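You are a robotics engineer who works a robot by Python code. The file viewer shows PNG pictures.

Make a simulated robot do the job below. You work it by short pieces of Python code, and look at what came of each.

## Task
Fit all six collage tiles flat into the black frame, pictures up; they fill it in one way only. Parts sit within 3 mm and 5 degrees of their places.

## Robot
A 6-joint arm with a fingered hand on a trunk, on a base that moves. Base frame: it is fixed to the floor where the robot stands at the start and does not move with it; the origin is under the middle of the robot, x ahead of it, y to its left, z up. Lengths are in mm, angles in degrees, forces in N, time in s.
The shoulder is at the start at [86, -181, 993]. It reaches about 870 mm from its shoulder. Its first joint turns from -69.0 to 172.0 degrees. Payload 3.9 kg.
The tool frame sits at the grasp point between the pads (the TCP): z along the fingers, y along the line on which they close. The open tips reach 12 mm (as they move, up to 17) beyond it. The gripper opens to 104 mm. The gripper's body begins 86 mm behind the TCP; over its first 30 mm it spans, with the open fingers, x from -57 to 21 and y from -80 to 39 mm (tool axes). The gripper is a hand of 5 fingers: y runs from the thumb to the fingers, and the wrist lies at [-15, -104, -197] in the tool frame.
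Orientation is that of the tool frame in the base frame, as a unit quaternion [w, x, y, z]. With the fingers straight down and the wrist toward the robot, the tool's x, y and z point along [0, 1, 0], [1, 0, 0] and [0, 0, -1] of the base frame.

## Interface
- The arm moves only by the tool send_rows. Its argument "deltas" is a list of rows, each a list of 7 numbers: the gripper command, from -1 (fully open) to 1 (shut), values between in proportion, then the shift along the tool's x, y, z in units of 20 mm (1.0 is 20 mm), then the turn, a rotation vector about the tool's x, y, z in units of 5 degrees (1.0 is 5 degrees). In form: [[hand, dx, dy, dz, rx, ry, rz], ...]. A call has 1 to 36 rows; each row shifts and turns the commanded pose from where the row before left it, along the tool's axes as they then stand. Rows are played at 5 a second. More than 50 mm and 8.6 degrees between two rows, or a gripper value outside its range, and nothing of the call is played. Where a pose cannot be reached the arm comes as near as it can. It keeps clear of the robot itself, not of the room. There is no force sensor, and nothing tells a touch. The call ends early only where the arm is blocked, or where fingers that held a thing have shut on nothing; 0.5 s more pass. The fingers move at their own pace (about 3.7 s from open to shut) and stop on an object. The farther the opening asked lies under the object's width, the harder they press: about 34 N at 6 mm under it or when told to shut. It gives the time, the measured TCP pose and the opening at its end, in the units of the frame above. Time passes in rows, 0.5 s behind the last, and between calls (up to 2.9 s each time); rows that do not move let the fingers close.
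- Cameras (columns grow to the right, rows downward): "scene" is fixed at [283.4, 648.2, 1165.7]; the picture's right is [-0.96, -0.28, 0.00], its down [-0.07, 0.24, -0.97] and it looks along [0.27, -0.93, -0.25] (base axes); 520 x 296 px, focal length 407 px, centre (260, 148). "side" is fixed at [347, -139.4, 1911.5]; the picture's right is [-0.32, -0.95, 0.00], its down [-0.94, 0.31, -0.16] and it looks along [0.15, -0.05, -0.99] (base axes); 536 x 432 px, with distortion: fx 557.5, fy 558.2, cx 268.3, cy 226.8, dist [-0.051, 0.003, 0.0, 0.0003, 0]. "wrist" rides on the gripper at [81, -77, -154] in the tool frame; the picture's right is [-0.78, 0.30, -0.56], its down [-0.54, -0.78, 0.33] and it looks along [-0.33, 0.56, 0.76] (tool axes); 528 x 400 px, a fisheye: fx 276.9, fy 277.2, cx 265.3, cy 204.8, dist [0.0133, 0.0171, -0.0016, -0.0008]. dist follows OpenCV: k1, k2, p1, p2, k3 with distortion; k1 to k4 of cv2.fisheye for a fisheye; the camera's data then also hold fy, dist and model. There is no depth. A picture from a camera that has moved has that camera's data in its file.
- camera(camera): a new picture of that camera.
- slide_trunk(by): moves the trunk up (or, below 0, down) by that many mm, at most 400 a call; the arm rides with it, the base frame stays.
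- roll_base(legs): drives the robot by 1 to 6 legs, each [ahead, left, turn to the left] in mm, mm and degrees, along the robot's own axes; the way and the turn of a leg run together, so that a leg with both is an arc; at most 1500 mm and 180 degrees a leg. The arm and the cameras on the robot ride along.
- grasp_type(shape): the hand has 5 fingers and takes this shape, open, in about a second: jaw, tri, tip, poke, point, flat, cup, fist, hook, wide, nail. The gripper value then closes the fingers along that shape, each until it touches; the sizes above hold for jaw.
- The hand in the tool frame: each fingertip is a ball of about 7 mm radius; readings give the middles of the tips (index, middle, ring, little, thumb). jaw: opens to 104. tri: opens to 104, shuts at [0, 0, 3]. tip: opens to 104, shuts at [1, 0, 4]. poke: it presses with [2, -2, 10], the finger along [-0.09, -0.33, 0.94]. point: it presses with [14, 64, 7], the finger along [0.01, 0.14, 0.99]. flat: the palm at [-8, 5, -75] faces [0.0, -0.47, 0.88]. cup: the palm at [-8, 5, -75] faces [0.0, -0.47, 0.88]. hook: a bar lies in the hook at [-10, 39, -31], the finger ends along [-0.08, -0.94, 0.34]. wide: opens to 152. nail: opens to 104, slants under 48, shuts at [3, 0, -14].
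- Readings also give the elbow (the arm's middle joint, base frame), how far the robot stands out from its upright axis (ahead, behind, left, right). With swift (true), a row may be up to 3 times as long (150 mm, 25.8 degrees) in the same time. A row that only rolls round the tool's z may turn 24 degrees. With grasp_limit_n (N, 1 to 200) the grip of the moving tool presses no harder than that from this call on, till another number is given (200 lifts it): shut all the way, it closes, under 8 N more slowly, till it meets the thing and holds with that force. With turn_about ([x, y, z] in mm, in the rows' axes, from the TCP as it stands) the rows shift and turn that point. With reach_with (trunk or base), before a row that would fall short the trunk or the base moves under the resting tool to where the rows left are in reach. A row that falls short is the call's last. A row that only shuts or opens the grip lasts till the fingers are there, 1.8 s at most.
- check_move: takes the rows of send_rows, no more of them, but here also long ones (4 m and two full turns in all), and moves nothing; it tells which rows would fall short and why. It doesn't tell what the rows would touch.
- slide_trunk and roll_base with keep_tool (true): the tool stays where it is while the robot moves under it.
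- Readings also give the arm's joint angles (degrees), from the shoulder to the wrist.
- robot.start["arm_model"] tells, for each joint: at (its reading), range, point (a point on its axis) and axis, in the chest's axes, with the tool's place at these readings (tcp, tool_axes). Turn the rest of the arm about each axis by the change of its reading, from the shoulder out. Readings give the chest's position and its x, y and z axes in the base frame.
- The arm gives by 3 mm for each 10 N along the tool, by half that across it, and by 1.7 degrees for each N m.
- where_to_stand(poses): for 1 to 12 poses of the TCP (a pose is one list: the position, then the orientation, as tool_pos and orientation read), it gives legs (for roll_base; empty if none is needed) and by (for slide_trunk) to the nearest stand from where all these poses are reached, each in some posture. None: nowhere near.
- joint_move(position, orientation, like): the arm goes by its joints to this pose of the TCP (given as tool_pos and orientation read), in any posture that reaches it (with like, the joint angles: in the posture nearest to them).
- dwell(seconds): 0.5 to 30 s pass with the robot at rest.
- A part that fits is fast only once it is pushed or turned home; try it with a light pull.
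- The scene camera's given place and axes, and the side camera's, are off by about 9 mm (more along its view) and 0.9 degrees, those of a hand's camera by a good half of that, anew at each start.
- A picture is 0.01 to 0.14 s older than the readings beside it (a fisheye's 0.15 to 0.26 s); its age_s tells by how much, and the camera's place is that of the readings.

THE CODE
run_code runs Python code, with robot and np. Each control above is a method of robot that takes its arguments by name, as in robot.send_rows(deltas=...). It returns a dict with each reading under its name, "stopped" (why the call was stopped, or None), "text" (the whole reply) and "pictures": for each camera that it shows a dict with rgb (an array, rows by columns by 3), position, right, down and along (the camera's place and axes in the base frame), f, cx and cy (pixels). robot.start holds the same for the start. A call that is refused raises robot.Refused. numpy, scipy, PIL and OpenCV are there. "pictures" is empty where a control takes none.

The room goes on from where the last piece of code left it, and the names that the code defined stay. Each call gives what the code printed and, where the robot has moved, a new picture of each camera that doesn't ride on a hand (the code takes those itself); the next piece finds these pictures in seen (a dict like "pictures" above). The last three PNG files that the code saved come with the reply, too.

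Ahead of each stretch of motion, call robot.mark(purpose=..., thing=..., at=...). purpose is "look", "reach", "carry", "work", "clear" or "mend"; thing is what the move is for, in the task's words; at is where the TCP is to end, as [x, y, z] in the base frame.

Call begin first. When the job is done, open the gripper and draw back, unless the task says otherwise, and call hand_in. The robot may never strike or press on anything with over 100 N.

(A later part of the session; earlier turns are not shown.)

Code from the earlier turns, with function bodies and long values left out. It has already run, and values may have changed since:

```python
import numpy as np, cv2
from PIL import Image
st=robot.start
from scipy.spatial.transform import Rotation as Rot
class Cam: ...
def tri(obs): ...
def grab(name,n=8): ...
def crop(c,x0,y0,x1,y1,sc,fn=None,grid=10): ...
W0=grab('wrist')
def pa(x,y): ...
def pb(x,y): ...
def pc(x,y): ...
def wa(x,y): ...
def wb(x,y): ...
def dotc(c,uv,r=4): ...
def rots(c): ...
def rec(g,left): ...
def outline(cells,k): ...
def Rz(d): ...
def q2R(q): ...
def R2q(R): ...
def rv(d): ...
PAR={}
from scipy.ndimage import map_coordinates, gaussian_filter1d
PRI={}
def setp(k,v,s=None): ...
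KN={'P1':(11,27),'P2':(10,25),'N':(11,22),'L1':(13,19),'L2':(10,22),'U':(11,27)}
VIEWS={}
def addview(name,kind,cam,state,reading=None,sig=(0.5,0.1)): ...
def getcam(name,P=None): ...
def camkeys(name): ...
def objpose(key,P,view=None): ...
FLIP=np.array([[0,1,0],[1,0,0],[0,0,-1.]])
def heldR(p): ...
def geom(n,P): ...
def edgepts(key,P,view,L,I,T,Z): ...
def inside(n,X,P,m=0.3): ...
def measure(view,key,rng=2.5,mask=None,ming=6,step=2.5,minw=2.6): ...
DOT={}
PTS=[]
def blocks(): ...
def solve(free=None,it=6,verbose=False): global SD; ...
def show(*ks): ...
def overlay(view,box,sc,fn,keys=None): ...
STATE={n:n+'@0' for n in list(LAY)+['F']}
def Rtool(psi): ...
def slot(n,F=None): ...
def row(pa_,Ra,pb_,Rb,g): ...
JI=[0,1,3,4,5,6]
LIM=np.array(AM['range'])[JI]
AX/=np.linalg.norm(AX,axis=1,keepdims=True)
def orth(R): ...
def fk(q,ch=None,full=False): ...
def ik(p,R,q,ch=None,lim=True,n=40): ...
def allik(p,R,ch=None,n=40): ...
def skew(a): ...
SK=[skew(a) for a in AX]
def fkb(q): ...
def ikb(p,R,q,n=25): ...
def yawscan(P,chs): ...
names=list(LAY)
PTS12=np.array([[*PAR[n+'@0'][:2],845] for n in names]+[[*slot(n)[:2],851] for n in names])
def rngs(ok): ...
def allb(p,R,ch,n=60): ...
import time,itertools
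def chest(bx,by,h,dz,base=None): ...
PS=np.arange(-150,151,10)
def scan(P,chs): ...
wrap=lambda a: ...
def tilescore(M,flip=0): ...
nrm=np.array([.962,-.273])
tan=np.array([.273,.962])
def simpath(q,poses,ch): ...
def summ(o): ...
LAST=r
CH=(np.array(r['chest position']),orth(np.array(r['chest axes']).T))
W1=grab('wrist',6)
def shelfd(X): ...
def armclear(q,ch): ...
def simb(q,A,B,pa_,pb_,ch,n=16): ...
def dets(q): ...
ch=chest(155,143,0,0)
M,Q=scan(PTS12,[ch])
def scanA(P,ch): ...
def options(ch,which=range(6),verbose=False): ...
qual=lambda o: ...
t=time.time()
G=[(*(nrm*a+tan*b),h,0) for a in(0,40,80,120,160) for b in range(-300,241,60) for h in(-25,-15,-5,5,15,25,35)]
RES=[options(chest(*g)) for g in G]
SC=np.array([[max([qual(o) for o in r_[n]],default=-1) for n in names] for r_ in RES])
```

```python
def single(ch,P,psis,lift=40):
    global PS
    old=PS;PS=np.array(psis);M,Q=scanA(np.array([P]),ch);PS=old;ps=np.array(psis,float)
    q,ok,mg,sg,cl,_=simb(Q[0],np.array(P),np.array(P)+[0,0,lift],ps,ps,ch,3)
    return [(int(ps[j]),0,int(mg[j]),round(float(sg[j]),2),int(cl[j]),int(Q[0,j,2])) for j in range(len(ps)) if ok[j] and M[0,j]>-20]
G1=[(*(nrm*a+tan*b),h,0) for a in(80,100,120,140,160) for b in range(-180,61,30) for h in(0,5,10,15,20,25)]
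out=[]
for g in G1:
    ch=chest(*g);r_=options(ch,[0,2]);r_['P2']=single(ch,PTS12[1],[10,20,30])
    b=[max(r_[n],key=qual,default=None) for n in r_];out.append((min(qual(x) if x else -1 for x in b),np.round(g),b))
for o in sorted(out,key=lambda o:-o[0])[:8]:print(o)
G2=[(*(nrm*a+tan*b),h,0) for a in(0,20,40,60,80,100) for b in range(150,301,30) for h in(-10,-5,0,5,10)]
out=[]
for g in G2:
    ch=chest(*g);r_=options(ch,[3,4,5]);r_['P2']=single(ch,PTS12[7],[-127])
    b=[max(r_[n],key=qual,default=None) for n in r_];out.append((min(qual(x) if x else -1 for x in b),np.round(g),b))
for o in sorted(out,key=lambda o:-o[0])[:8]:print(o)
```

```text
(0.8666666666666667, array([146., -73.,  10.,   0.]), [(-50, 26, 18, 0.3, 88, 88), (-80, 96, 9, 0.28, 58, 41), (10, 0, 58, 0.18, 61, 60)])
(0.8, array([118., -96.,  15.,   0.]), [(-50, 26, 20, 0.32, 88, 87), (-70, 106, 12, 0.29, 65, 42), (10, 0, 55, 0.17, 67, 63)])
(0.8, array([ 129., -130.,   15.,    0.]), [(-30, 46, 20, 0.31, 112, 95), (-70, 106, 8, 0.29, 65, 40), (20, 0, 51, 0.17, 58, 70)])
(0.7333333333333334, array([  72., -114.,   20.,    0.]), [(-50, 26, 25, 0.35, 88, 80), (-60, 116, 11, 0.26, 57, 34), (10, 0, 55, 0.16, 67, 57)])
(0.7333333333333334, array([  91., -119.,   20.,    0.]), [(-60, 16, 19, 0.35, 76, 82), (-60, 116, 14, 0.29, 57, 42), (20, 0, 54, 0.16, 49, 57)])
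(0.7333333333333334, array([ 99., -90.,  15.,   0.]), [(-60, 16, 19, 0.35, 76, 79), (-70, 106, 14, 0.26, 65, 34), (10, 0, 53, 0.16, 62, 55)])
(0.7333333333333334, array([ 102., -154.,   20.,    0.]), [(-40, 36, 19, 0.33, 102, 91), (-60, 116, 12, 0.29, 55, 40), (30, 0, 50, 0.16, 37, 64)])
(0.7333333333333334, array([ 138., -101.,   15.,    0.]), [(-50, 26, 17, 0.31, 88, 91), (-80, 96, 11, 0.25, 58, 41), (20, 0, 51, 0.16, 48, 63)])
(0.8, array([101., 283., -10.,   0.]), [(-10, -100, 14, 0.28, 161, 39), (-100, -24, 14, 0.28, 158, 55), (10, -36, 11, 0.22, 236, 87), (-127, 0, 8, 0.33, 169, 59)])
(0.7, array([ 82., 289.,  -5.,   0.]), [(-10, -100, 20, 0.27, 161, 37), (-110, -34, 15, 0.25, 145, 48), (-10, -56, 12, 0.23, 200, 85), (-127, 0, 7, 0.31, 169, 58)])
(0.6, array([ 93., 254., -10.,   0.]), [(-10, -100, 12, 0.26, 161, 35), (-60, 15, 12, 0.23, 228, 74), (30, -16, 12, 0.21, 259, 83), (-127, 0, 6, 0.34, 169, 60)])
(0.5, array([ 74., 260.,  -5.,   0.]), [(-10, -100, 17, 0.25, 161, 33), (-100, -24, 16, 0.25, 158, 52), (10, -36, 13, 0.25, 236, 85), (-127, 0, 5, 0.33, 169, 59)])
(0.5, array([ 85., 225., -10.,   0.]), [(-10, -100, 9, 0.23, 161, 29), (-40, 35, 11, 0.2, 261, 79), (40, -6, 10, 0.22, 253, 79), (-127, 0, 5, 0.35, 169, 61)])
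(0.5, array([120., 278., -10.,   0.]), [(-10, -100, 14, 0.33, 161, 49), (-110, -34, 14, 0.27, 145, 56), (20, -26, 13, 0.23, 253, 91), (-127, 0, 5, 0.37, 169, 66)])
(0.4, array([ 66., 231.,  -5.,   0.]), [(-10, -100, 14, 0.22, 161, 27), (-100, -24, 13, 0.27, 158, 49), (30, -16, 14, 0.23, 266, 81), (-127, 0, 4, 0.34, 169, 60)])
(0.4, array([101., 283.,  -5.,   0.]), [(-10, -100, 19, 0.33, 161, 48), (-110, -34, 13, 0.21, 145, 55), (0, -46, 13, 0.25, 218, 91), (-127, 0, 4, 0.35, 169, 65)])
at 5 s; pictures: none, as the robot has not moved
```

```python
qc=np.array(LAST['joint angles'])[JI]
ST1=(125,-85,14)
ch1=chest(*ST1,0);options(ch1,[0,2],True);print(single(ch1,PTS12[1],[0,10,20,30]))
Pw=np.array([615,-410,970.]);Pr=Rz(-14)@(Pw-[125,-85,0]);print(Pr)
S_=allb(Pr,Rtool(-40-14),CH);print([(q.round(),s,dets(q)) for q,s in S_])
qt=[q for q,s in S_ if dets(q)[0]<0 and q[4]<0 and q[1]<100][0]
for s in np.linspace(0,1,9):
    q=qc*(1-s)+qt*s;p,R=fk(q);print(p.round(),R[:,2].round(2),armclear(q[None],CH).round())
print(armclear(qt[None],ch1))
```

```text
P1 [(-90, -13, 3, 0.36, 55, 71), (-80, -3, 7, 0.35, 59, 76), (-70, 6, 12, 0.34, 66, 80), (-60, 16, 17, 0.33, 76, 84), (-50, 26, 19, 0.31, 88, 87), (-40, 36, 19, 0.3, 102, 90), (-30, 46, 20, 0.3, 112, 92), (-20, 56, 21, 0.3, 111, 93), (-10, 66, 23, 0.3, 108, 94), (0, 76, 24, 0.3, 102, 94), (10, 86, 19, 0.3, 95, 93), (20, 96, 13, 0.29, 87, 91), (30, 106, 6, 0.28, 78, 88)]
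   N [(-90, 86, 12, 0.21, 47, 25), (-80, 96, 12, 0.27, 58, 36), (-70, 106, 12, 0.29, 65, 45), (-60, 116, 10, 0.3, 57, 52)]
[(0, 0, 53, 0.17, 69, 67), (10, 0, 57, 0.17, 64, 61), (20, 0, 50, 0.15, 42, 52), (30, 0, 37, 0.09, 21, 39)]
[ 396.82028981 -433.88783988  970.        ]
[(array([ -1.,  32., 115.,   1., -93.,  61.]), np.float64(0.25691015462056427), array([-0.58054406])), (array([  -1.,   60.,  109., -153.,   85., -111.]), np.float64(0.2541273805249512), array([0.65076078])), (array([-54., 118., 120.,  28., -56., 141.]), np.float64(0.27026880495368333), array([0.45771096])), (array([ -55.,  142.,  105., -128.,   38.,  -42.]), np.float64(0.20916216186106237), array([-0.36442626]))]
[ 283. -397. 1433.] [ 0.   -0.01 -1.  ] [509.]
[ 336. -421. 1398.] [ 0.02 -0.02 -1.  ] [447.]
[ 383. -439. 1353.] [ 0.03 -0.01 -1.  ] [388.]
[ 421. -451. 1299.] [ 0.04 -0.   -1.  ] [331.]
[ 447. -458. 1237.] [ 0.05  0.01 -1.  ] [287.]
[ 458. -460. 1169.] [ 0.06  0.02 -1.  ] [263.]
[ 454. -457. 1100.] [ 0.05  0.03 -1.  ] [253.]
[ 433. -448. 1032.] [ 0.03  0.02 -1.  ] [256.]
[ 397. -434.  970.] [ 0.  0. -1.] [273.]
[95.75898106]
at 5 s; pictures: none, as the robot has not moved
```

```python
def addW(name,rd,n=6,mask=None,sig=(0.7,0.15)):
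    c=grab('wrist',n);addview(name,'W',c,STATE,rd,sig);VIEWS[name]['mask']=mask
    R=q2R(rd['orientation']);print('cam in tool',((c.pos-np.array(rd['tool_pos']))@R).round(1));return c
addview('W1','W',W1,STATE,LAST,(0.7,0.15));VIEWS['W1']['mask']=VIEWS['W0']['mask']
robot.mark(purpose='reach',thing='collage tile with the red spool',at=[640,-431,845])
r=robot.joint_move(position=Pr.tolist(),orientation=R2q(Rtool(-54)),like=[qt[0],qt[1],0,*qt[2:]]);print(r['text']);LAST=r
if not r['stopped']:
    addW('W2',r,mask=VIEWS['W0']['mask'])
    r=robot.roll_base(legs=[[125,-85,14]]) if False else r
```

```text
clock: 9.2
tool_pos: [397.8, -433.8, 971.0]
orientation: [-0.001, 0.951, 0.308, -0.001]
gripper_width: 103.8
shape: jaw
fingertips: [[5.3, 57.5, 2.9], [-10.7, 59.3, 3.5], [-27.5, 58.8, 0.0], [-43.6, 57.1, -19.1], [-0.1, -58.7, 2.4]]
joint angles: [-1.0, 31.9, 0.0, 115.4, 0.1, -93.8, 60.6]
elbow: [37.4, -354.6, 1055.1]
trunk travel left (down, up): [-439.0, 18.0]
robot x, y, heading: [-0.8, 1.9, 0.2]
stands out: [447.0, 284.0, 284.0, 516.0]
chest position: [-30.3, -4.6, 1334.8]
chest axes: [[1.0, 0.0, -0.0014], [0.0, 1.0, 0.0032], [0.0014, -0.0032, 1.0]]
cam in tool [  80.1  -78.1 -152.7]
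at 9 s; pictures: scene, side
```

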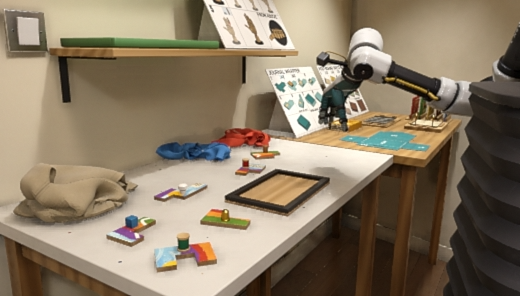

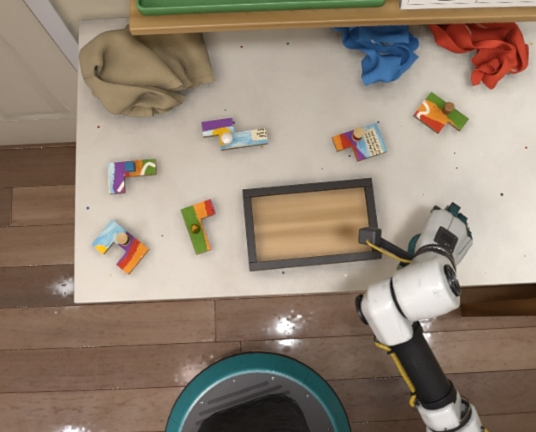

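```python
def finddots(v,r=4,tol=4,mina=10):
    c=getcam(v);o={};m=VIEWS[v].get('mask')
    for k in [k for k in PAR if k[0]=='d']:
        X=np.array([*PAR[k],PAR['zt'][0]]);u=c.proj(X)[0]
        if not(8<u[0]<c.img.shape[1]-9 and 8<u[1]<c.img.shape[0]-9):continue
        if m is not None and m[int(u[1]),int(u[0])]:continue
        rr=int(np.clip(round(3.0*277/np.linalg.norm(X-c.pos)+2.2),3,7)) if VIEWS[v]['kind']=='W' else 3
        u2,a=dotc(c,u,rr)
        if u2 is None or a<mina or np.linalg.norm(u2-u)>tol: continue
        x,y=np.round(u2).astype(int);p=c.img[y-rr:y+rr+1,x-rr:x+rr+1].mean(-1)
        if p.shape!=(2*rr+1,2*rr+1):continue
        yy,xx=np.mgrid[-rr:rr+1,-rr:rr+1];ring=p[abs(np.hypot(xx,yy)-rr)<.6]
        if ring.std()>max(3,0.12*a) or ring.mean()<120: continue
        o[k]=u2
    DOT[v]=o;return list(o)
def fitview(v,keys=None,rngs=(4,2.5,1.5)):
    keys=keys or list(VIEWS[v]['state'].values())
    for rg in rngs:
        for k in keys: measure(v,k,rg)
        solve(['v'+v])
    finddots(v,tol=2)
for v in('W1','W2'):
    fitview(v,['F@0'],(5,3));fitview(v,None,(2.5,1.5))
solve(verbose=True)
show('cS','cW','zt','cell','gap','th','Fin','Fw','Fh','biasW','vW0','vW1','vW2',*STATE.values())
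overlay('W2',(0,0,528,400),3,'a.png')
```

```text
dot-S0:26/0.40 dot-C0:16/0.54 dot-W0:22/0.29 dot-W1:14/0.66 dot-W2:8/0.37 S0-P1@0:21/0.36 S0-P2@0:26/0.22 S0-N@0:33/0.28 S0-L1@0:20/0.49 S0-L2@0:29/0.29 S0-U@0:35/0.54 S0-F@0:245/0.26 C0-P1@0:13/0.56 C0-P2@0:5/0.52 C0-N@0:36/0.36 C0-L1@0:49/0.23 C0-L2@0:43/0.29 C0-U@0:52/0.30 C0-F@0:105/0.38 W0-P1@0:39/0.30 W0-N@0:45/0.25 W0-L1@0:8/0.57 W0-L2@0:21/0.24 W0-U@0:35/0.35 W0-F@0:231/0.24 W1-F@0:156/0.19 W1-P1@0:10/0.77 W1-P2@0:10/0.40 W1-N@0:11/0.20 W1-L1@0:5/0.56 W1-L2@0:11/0.28 W1-U@0:9/0.67 W2-F@0:311/0.36 W2-P1@0:74/0.34 W2-P2@0:65/0.59 pts-C0:4/0.85 pts-W0:6/0.52
cS [ 4.72 -3.24 10.3   0.2   0.11 -0.02] +- [1.96 2.84 2.08 0.15 0.11 0.19]
cW [ 1.27  0.16 -0.06  0.1   0.17  0.45] +- [0.63 0.76 1.27 0.13 0.1  0.16]
zt [821.22] +- [1.1]
cell [31.9] +- [0.12]
gap [0.3] +- [0.1]
th [8.54] +- [0.14]
Fin [111.81  63.88] +- [0.25 0.16]
Fw [16.38] +- [0.09]
Fh [ 7.68 15.37] +- [0.21 0.2 ]
biasW [-0.22] +- [0.04]
vW0 [ 0.16  0.14  0.14 -0.06 -0.02  0.02] +- [0.43 0.44 0.41 0.08 0.08 0.07]
vW1 [ 0.2  -0.39 -0.06  0.14  0.02 -0.03] +- [0.63 0.63 0.63 0.08 0.08 0.08]
vW2 [-0.45  0.13 -0.21  0.03  0.06  0.07] +- [0.59 0.59 0.57 0.09 0.09 0.09]
P1@0 [ 636.88 -430.64 -179.73] +- [1.06 1.28 0.25]
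P2@0 [ 631.7  -621.86   33.67] +- [1.22 1.35 0.31]
N@0 [ 710.05 -180.78   79.95] +- [1.5  1.61 0.29]
L1@0 [717.06  17.77 -12.89] +- [1.99 1.86 0.38]
L2@0 [ 559.37  -67.09 -178.48] +- [1.58 1.37 0.34]
U@0 [582.48  69.95 -56.18] +- [1.99 1.64 0.3 ]
F@0 [ 497.58 -284.27 -103.05] +- [0.99 0.97 0.2 ]
at 9 s; pictures: a.png
```

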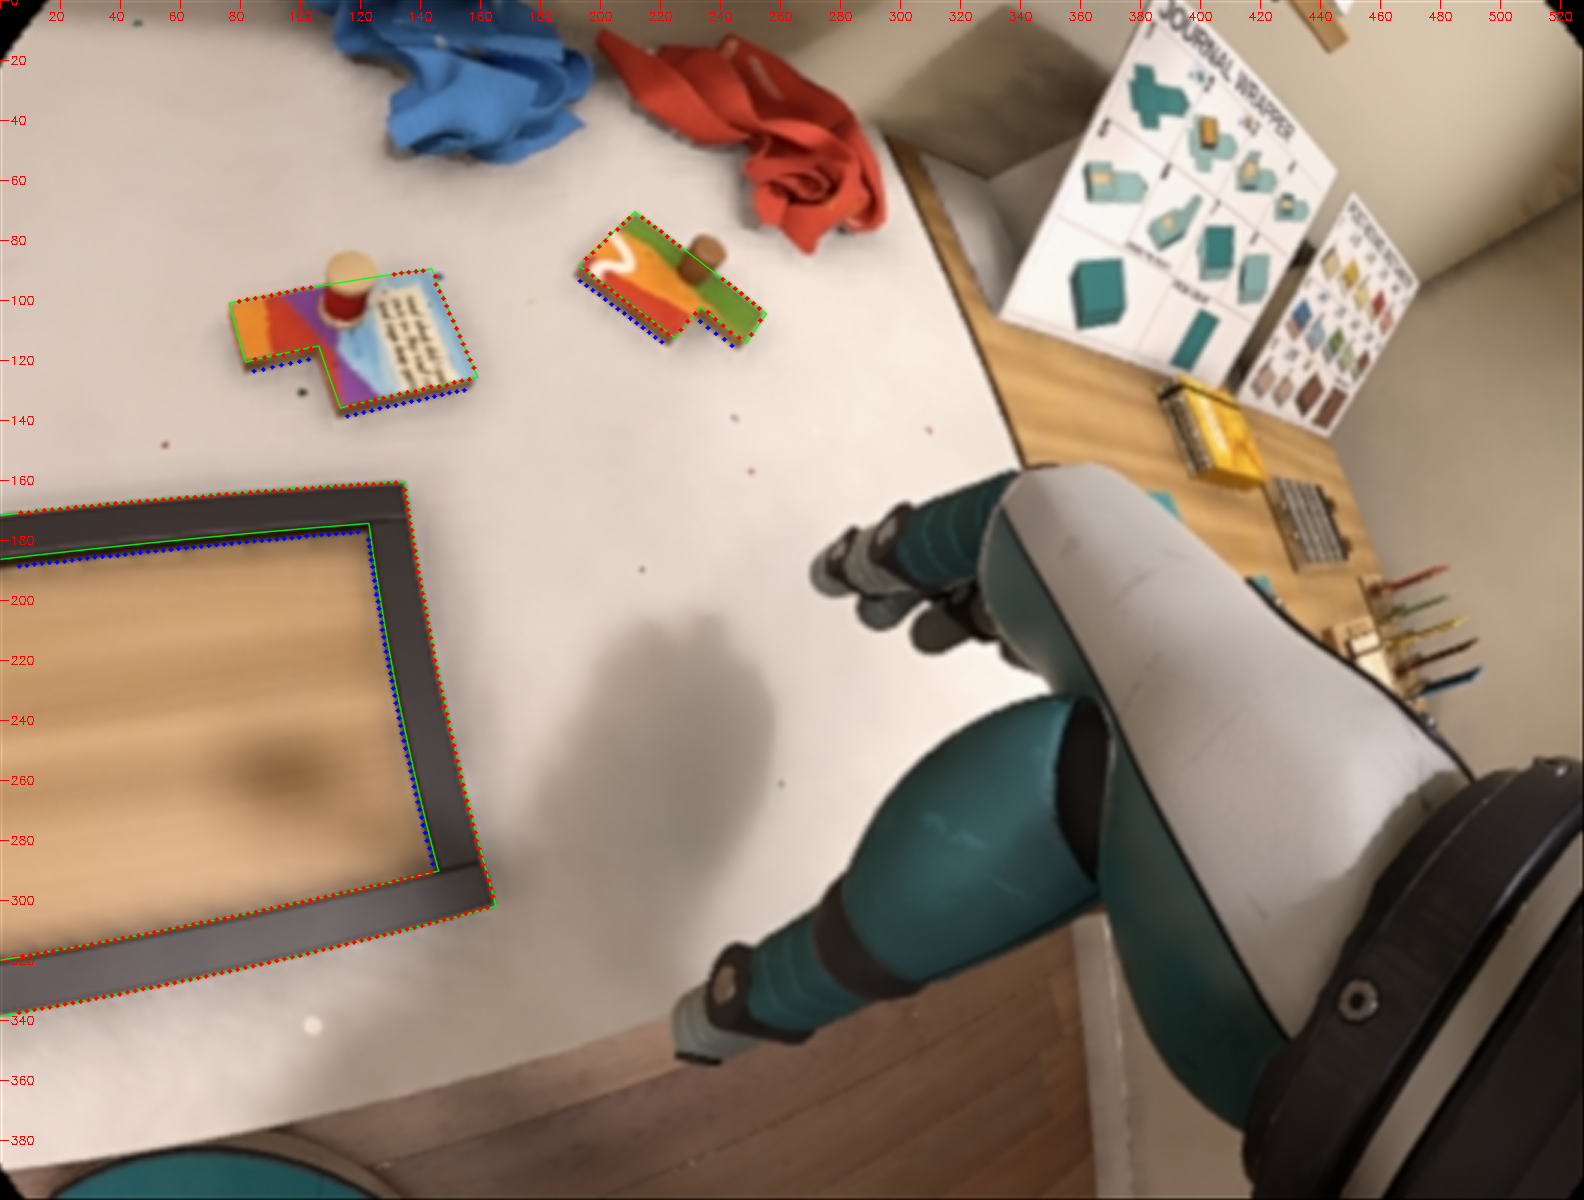

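```python
robot.mark(purpose='reach',thing='collage tile with the red spool',at=[637,-431,847])
r=robot.roll_base(legs=[[115,-100,14]]);print(r['text'])
if not r['stopped']:
    r=robot.grasp_type(shape='tri');print(r['text'])
LAST=r
addW('W3',r,mask=VIEWS['W0']['mask'],sig=(5,0.6))
fitview('W3',['F@0','P1@0'],(5,3));fitview('W3',None,(2.5,1.5));show('vW3')
overlay('W3',(0,0,528,400),3,'a.png')
```

```text
clock: 11.1
tool_pos: [616.8, -413.3, 969.1]
orientation: [0.001, 0.907, 0.421, -0.001]
gripper_width: 103.8
shape: jaw
fingertips: [[5.3, 57.5, 2.9], [-10.7, 59.3, 3.5], [-27.5, 58.8, 0.0], [-43.6, 57.1, -19.1], [-0.1, -58.7, 2.4]]
joint angles: [-1.0, 32.0, 0.0, 115.3, 0.2, -93.7, 60.6]
elbow: [244.3, -422.6, 1058.5]
trunk travel left (down, up): [-439.0, 18.0]
robot x, y, heading: [128.0, -81.7, 13.7]
stands out: [448.0, 300.0, 289.0, 517.0]
chest position: [100.5, -97.1, 1336.4]
chest axes: [[0.971, 0.2392, -0.0024], [-0.2392, 0.971, 0.0041], [0.0033, -0.0034, 1.0]]
clock: 12.0
tool_pos: [613.3, -411.6, 969.1]
orientation: [0.001, 0.907, 0.421, -0.001]
gripper_width: 102.1
shape: tri
fingertips: [[8.6, 58.3, 3.3], [-8.7, 58.6, 3.9], [-24.8, -6.8, -49.9], [-37.2, -9.3, -57.1], [-0.3, -60.4, 1.6]]
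joint angles: [-1.2, 32.1, 0.0, 115.4, 0.3, -93.7, 60.7]
elbow: [246.4, -423.6, 1057.6]
trunk travel left (down, up): [-439.0, 18.0]
robot x, y, heading: [127.9, -81.6, 13.7]
stands out: [449.0, 300.0, 289.0, 507.0]
chest position: [98.4, -97.1, 1335.6]
chest axes: [[0.971, 0.239, -0.0013], [-0.239, 0.971, 0.0032], [0.0021, -0.0028, 1.0]]
cam in tool [  81.7  -75.9 -154.7]
vW3 [ 1.62  0.42 -1.04  0.21 -0.12  0.18] +- [0.45 0.77 0.22 0.12 0.07 0.08]
at 12 s; pictures: scene, side, a.png
```

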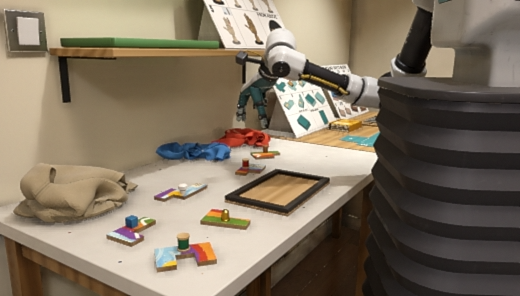

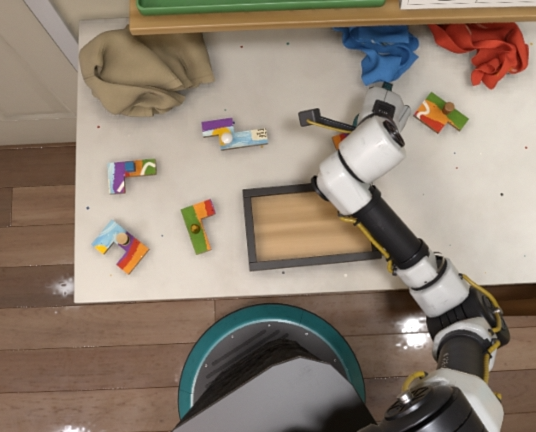

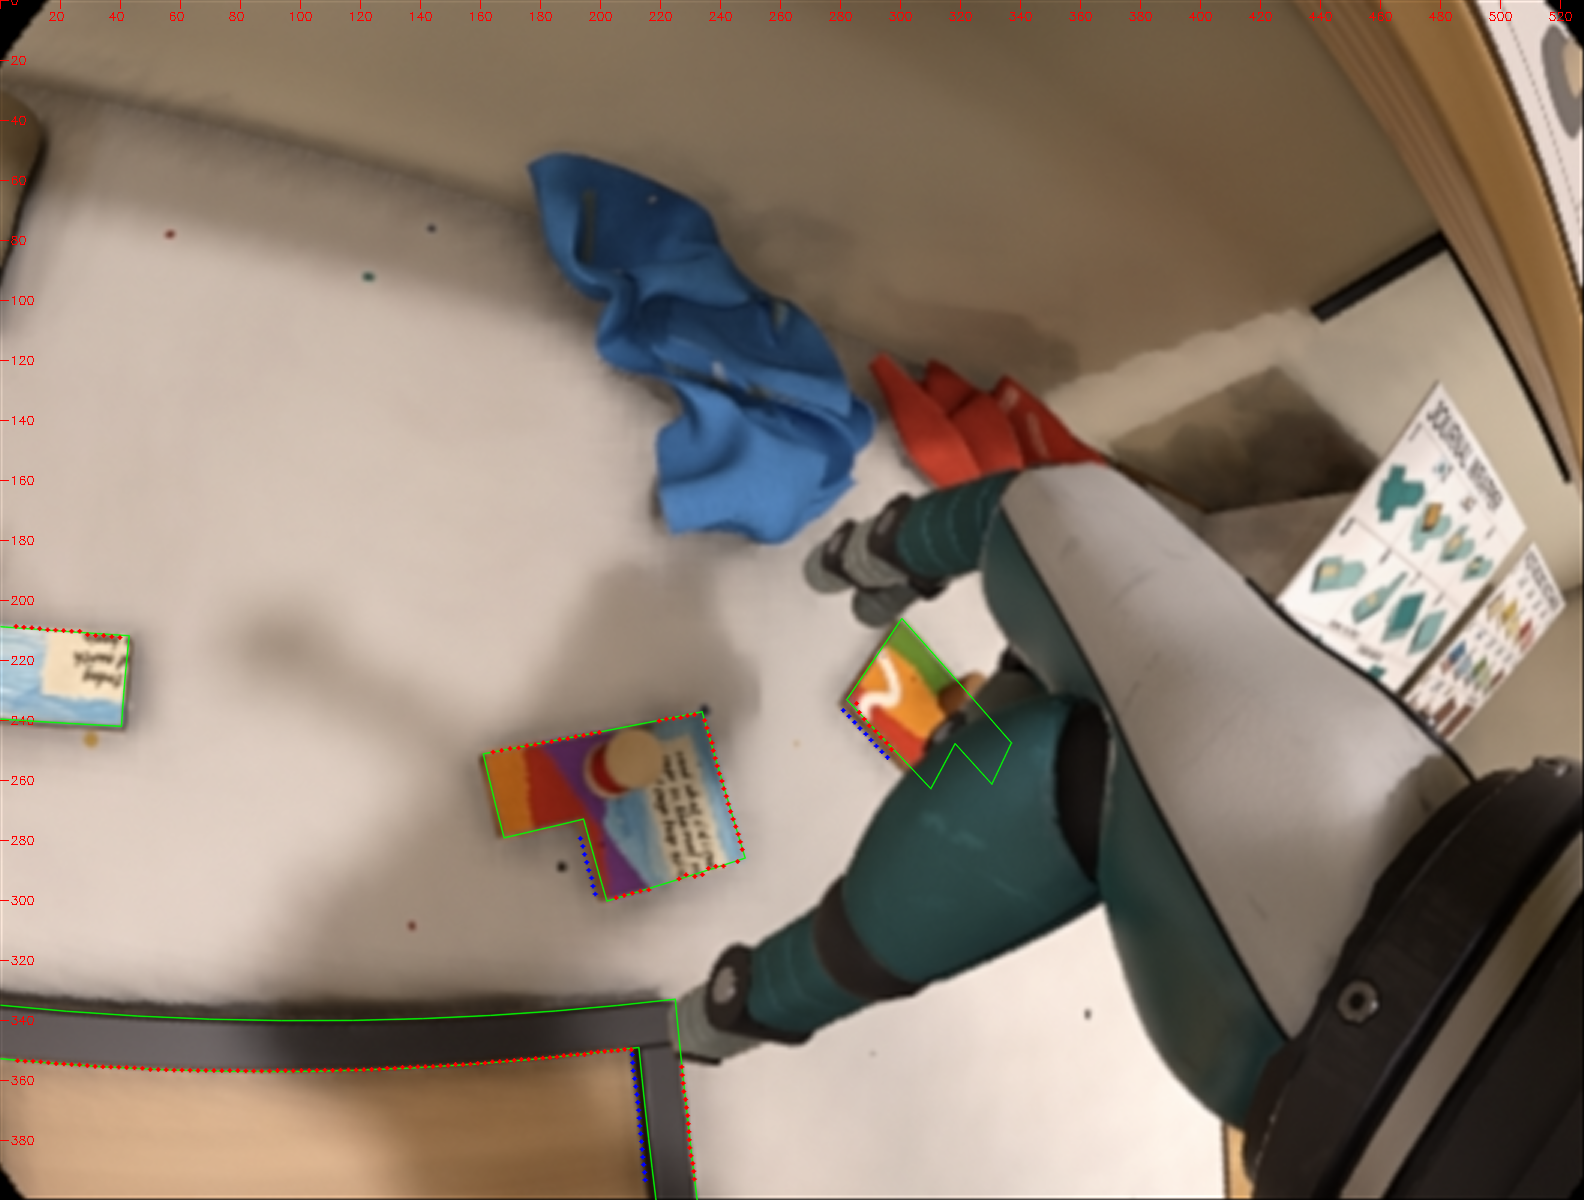

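```python
def knobview(n,views,prof,fn,key=None,half=22,sc=None,off=(0,0)):
    ims=[]
    for v in views:
        c=getcam(v);k=key or VIEWS[v]['state'][n];R,t=objpose(k,PAR,v);th=PAR['th'][0]
        X=R@[0,0,th+12]+t;u=c.proj(X)[0];h=half*c.K[0,0]/np.linalg.norm(X-c.pos)*1.15;s=500/(2*h)
        box=(u[0]-h,u[1]-h,u[0]+h+1/s,u[1]+h+1/s);o=np.ascontiguousarray(crop(c,*box,s,grid=0)[:500,:500])
        a=np.linspace(0,2*np.pi,40)
        for rr,z in prof:
            q=c.proj(np.c_[off[0]+rr*np.cos(a),off[1]+rr*np.sin(a),np.full(40,th+z)]@R.T+t)
            for p in np.round((q-box[:2])*s).astype(int): cv2.circle(o,(int(p[0]),int(p[1])),1,(0,255,0),-1)
        cv2.putText(o,n+' '+v,(5,20),0,.6,(255,0,0),2);ims.append(o)
    o=np.concatenate(ims,1)
    if fn: Image.fromarray(o).save(fn)
    return o
PRI['vW3']=(np.zeros(6),np.array([1,1,1,.2,.2,.2]));solve()
show('cW','zt','cell','gap','th','Fin','Fw','Fh','biasW','vW3','P1@0','F@0')
o=[knobview('P1',['C0','W2','W3'],[(10.5,0),(10.5,26)],None),knobview('U',['C0','W0','S0'],[(10.5,0),(10.5,26)],None),knobview('P2',['C0','W2','S0'],[(9,0),(9,24)],None)]
Image.fromarray(np.concatenate(o)).save('a.png')
o=[knobview('N',['C0','W0','S0'],[(8,0),(11,18)],None),knobview('L2',['C0','W0','S0'],[(9,0),(6,20)],None),knobview('L1',['C0','W0','S0'],[(9,0),(9,18)],None)]
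Image.fromarray(np.concatenate(o)).save('b.png')
```

```text
cW [ 1.43  0.12 -0.39  0.11  0.13  0.44] +- [0.6  0.71 1.24 0.11 0.09 0.14]
zt [820.99] +- [1.02]
cell [31.91] +- [0.11]
gap [0.29] +- [0.09]
th [8.61] +- [0.13]
Fin [111.91  63.93] +- [0.22 0.14]
Fw [16.43] +- [0.09]
Fh [ 7.61 15.4 ] +- [0.19 0.19]
biasW [-0.25] +- [0.03]
vW3 [ 0.58 -0.3  -0.7   0.09 -0.03  0.06] +- [0.73 0.74 0.65 0.12 0.1  0.1 ]
P1@0 [ 636.91 -430.29 -179.83] +- [0.94 1.1  0.2 ]
F@0 [ 497.56 -283.96 -103.04] +- [0.9  0.9  0.16]
at 12 s; pictures: a.png, b.png
```

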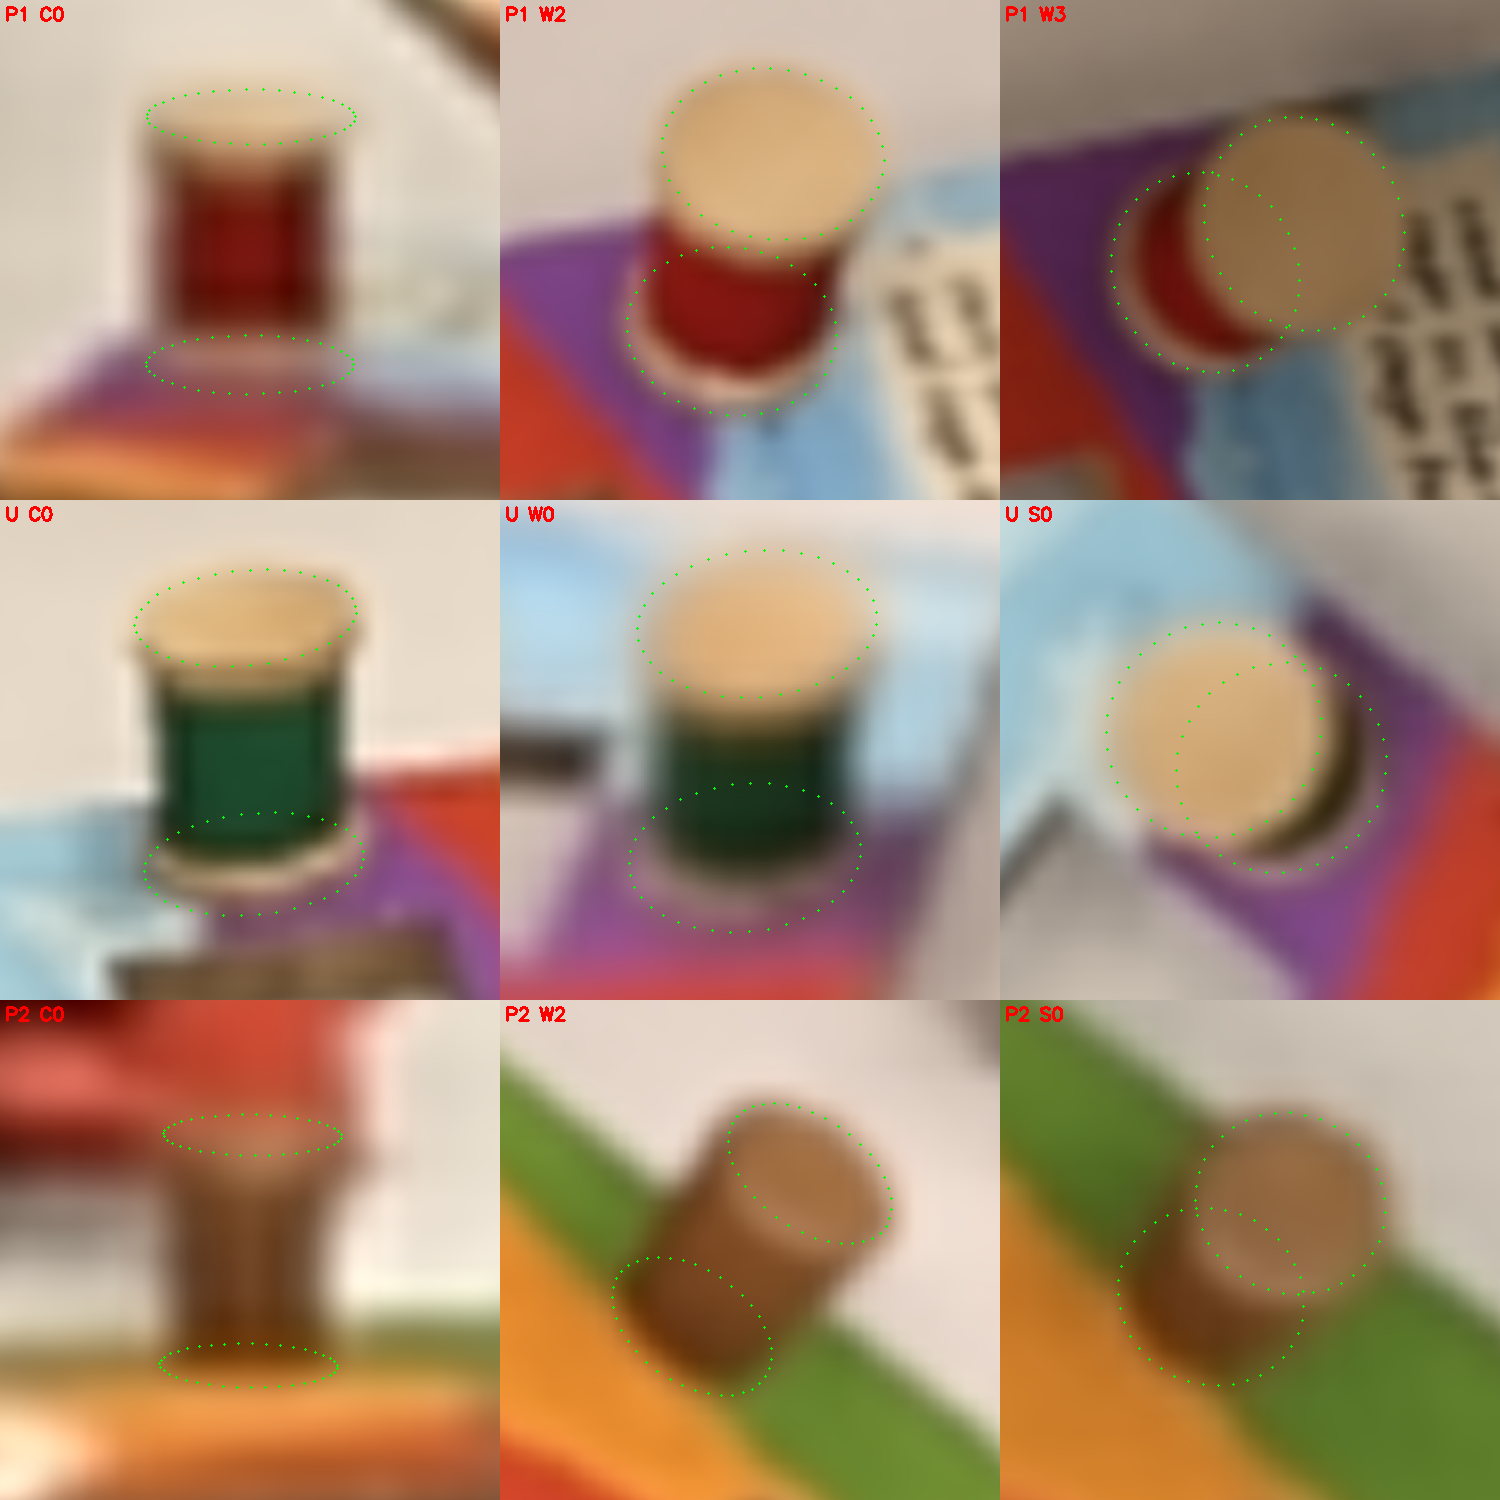

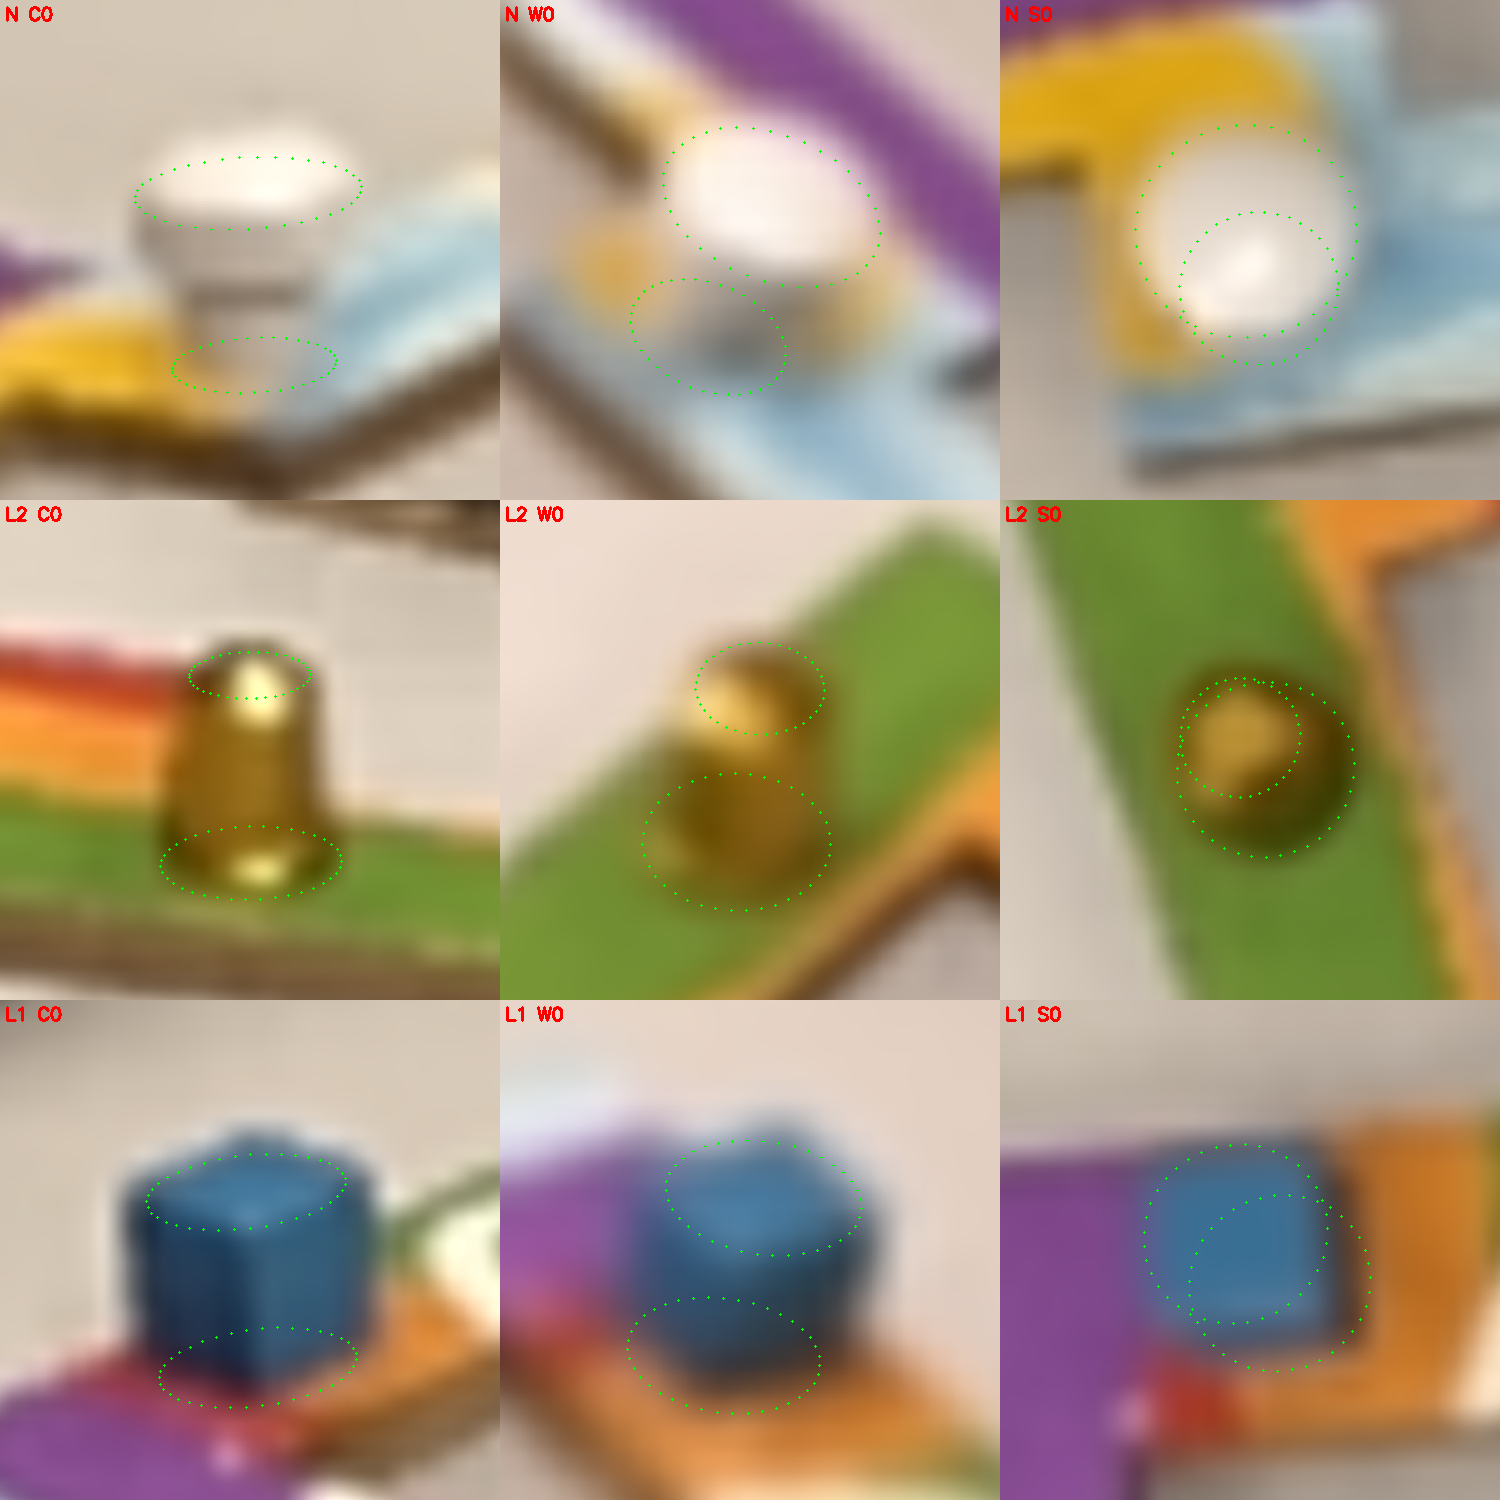

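```python
KN.update({'P1':(10.5,26),'U':(10.5,26),'P2':(9.5,23),'N':(11,21),'L2':(9,21),'L1':(12.5,18)})
PTC=np.array([81.2,-77,-154.1])
RTC=orth(np.mean([q2R(VIEWS[v]['rd']['orientation']).T@VIEWS[v]['cam'].R for v in VIEWS if v[0]=='W'],0))
Rt=W0.R@RTC.T;tips=(np.array(st['fingertips'])-PTC)@Rt.T+W0.pos
PTS[:]=[('C0',tips[[0,4]],np.array([[355.3,72.4],[406.2,73.3]]),0.8),('W0',tips[[0,1,2]],np.array([[277.7,191.2],[293,202.7],[311,210.5]]),1.2)]
solve();show('cW','zt','P1@0')
def toolpose(v):
    c=getcam(v);d=PAR['cW'];Rn=c.R@rv(d[3:]).T;pn=c.pos-Rn@d[:3];Rt=Rn@RTC.T;return pn-Rt@PTC,Rt
def ypr(R):
    M=R@FLIP.T;psi=np.degrees(np.arctan2(M[1,0]-M[0,1],M[0,0]+M[1,1]));return np.r_[psi,np.degrees(Rot.from_matrix(M@Rz(-psi)).as_rotvec())[:2]].round(2)
gv=lambda w:float(np.clip(1-w/52,-1,1))
def plan(p,R,wps,g0,vmax=42,wmax=8.0,acc=14,vend=4,blend=18):
    """wps: (pos, psi (unwrapped), opening[, tilt rotvec deg]); rounded corners, eased ends"""
    y=ypr(R);ps0=wps[0][1]+wrap(y[0]-wps[0][1]);M=R@FLIP.T@Rz(-ps0)
    K=[np.r_[p,ps0,g0,np.degrees(Rot.from_matrix(M).as_rotvec())]]+[np.r_[w[0],w[1],w[2],w[3] if len(w)>3 else [0,0,0]] for w in wps];K=np.array(K,float)
    met=lambda D:np.maximum(np.linalg.norm(D[:,:3],axis=1),np.hypot(D[:,3],np.linalg.norm(D[:,5:],axis=1))*vmax/wmax)+1e-6
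    s=np.r_[0,np.cumsum(met(np.diff(K,axis=0)))];n=max(int(s[-1]*2),8);u=np.linspace(0,s[-1],n)
    D=np.stack([np.interp(u,s,K[:,j]) for j in range(K.shape[1])],1)
    if len(wps)>1:
        m=min(n-1,int(blend*8));E=np.r_[2*D[0]-D[m:0:-1],D,2*D[-1]-D[-2:-m-2:-1]];D=gaussian_filter1d(E,blend*2*0.6,axis=0)[m:m+n];D[0]=K[0];D[-1]=K[-1]
    u=np.r_[0,np.cumsum(met(np.diff(D,axis=0)))];L=u[-1]
    v=np.minimum(vmax,np.minimum(np.sqrt(vend**2+2*acc*u),np.sqrt(vend**2+2*acc*(L-u))));T=np.r_[0,np.cumsum(np.diff(u)/((v[1:]+v[:-1])/2))]
    N=max(1,int(np.ceil(T[-1])));X=np.stack([np.interp(np.linspace(0,T[-1],N+1),T,D[:,j]) for j in range(D.shape[1])],1)
    poses=[(x[:3],rv(x[5:])@Rtool(x[3])) for x in X]
    return [row(*poses[i],*poses[i+1],gv(X[i+1,4])) for i in range(N)],poses
def curch(): return (np.array(LAST['chest position']),orth(np.array(LAST['chest axes']).T))
def check(rows,poses):
    o=simpath(np.array(LAST['joint angles'])[JI],poses,curch());c=robot.check_move(deltas=rows[:36])
    print(len(rows),'rows',summ(o),'shelf',armclear(np.array([a[0] for a in o]),curch()).min().round(),'|',c['text'].split('\n')[0]);return c
LOG=[]
def send(rows,**kw):
    global LAST
    r=robot.send_rows(deltas=[[float(a) for a in x] for x in rows],**kw);LAST=r
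    print('stopped',r['stopped'],'t',r['clock'],'pos',r['tool_pos'],'ypr',ypr(q2R(r['orientation'])),'w',r['gripper_width'],'tips',[r['fingertips'][i] for i in(0,1,4)],'q',r['joint angles'],r['trunk travel left (down, up)'])
    ex=[l for l in r['text'].split('\n') if l.split(':')[0] not in st];
    if ex:print(ex)
    return r
p,R=toolpose('W3');print(p,ypr(R))
zt=PAR['zt'][0];T=PAR['P1@0']
rows,poses=plan(p,R,[([T[0],T[1],zt+85],-40,42),([T[0],T[1],zt+58],-40,42)],42,vmax=16,acc=6)
c=check(rows,poses);print(c.keys())
```

```text
cW [ 0.51 -0.41 -0.86  0.11  0.14  0.45] +- [0.64 0.75 1.24 0.11 0.09 0.14]
zt [820.63] +- [1.04]
P1@0 [ 637.61 -429.28 -179.83] +- [0.96 1.11 0.2 ]
[ 614.30700571 -411.4759301   970.33211834] [-40.35   0.    -0.  ]
8 rows {'ok': True, 'mg': 21.6, 'sg': 0.26, 'dq': 3.0, 'end': [-0.0, 27.0, 97.0, -5.0, -76.0, 59.0]} shelf 87.0 | every row is in reach
dict_keys(['stopped', 'text', 'every row is in reach', 'fingertips at the last pose, as now bent (base frame)', 'pictures'])
at 12 s; pictures: scene, side
```

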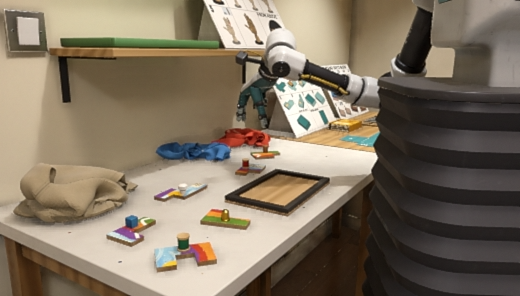

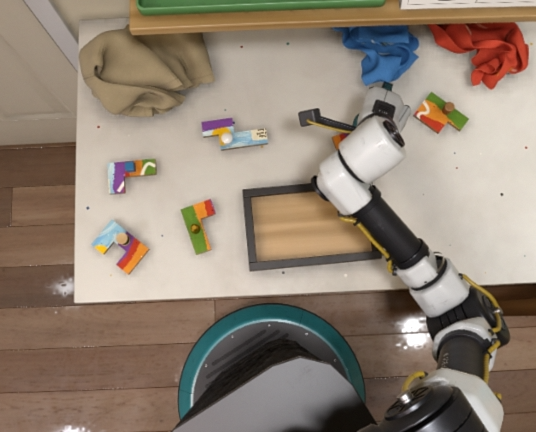

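```python
r=send(rows);CMD=poses[-1]
addW('W4',r)
overlay('W4',(0,0,528,400),3,'a.png')
```

```text
stopped None t 14.1 pos [638.6, -430.3, 878.0] ypr [-39.69   0.06   0.15] w 41.2 tips [[9.4, 28.2, 4.3], [-7.8, 28.3, 4.7], [-0.4, -28.6, 2.3]] q [-0.3, 26.7, 0.0, 97.2, -4.5, -76.1, 59.0] [-439.0, 18.0]
["joints allow a turn about the tool's z of: [90.0, -170.0]"]
cam in tool [  80.5  -77.8 -153.7]
at 14 s; pictures: scene, side, a.png
```

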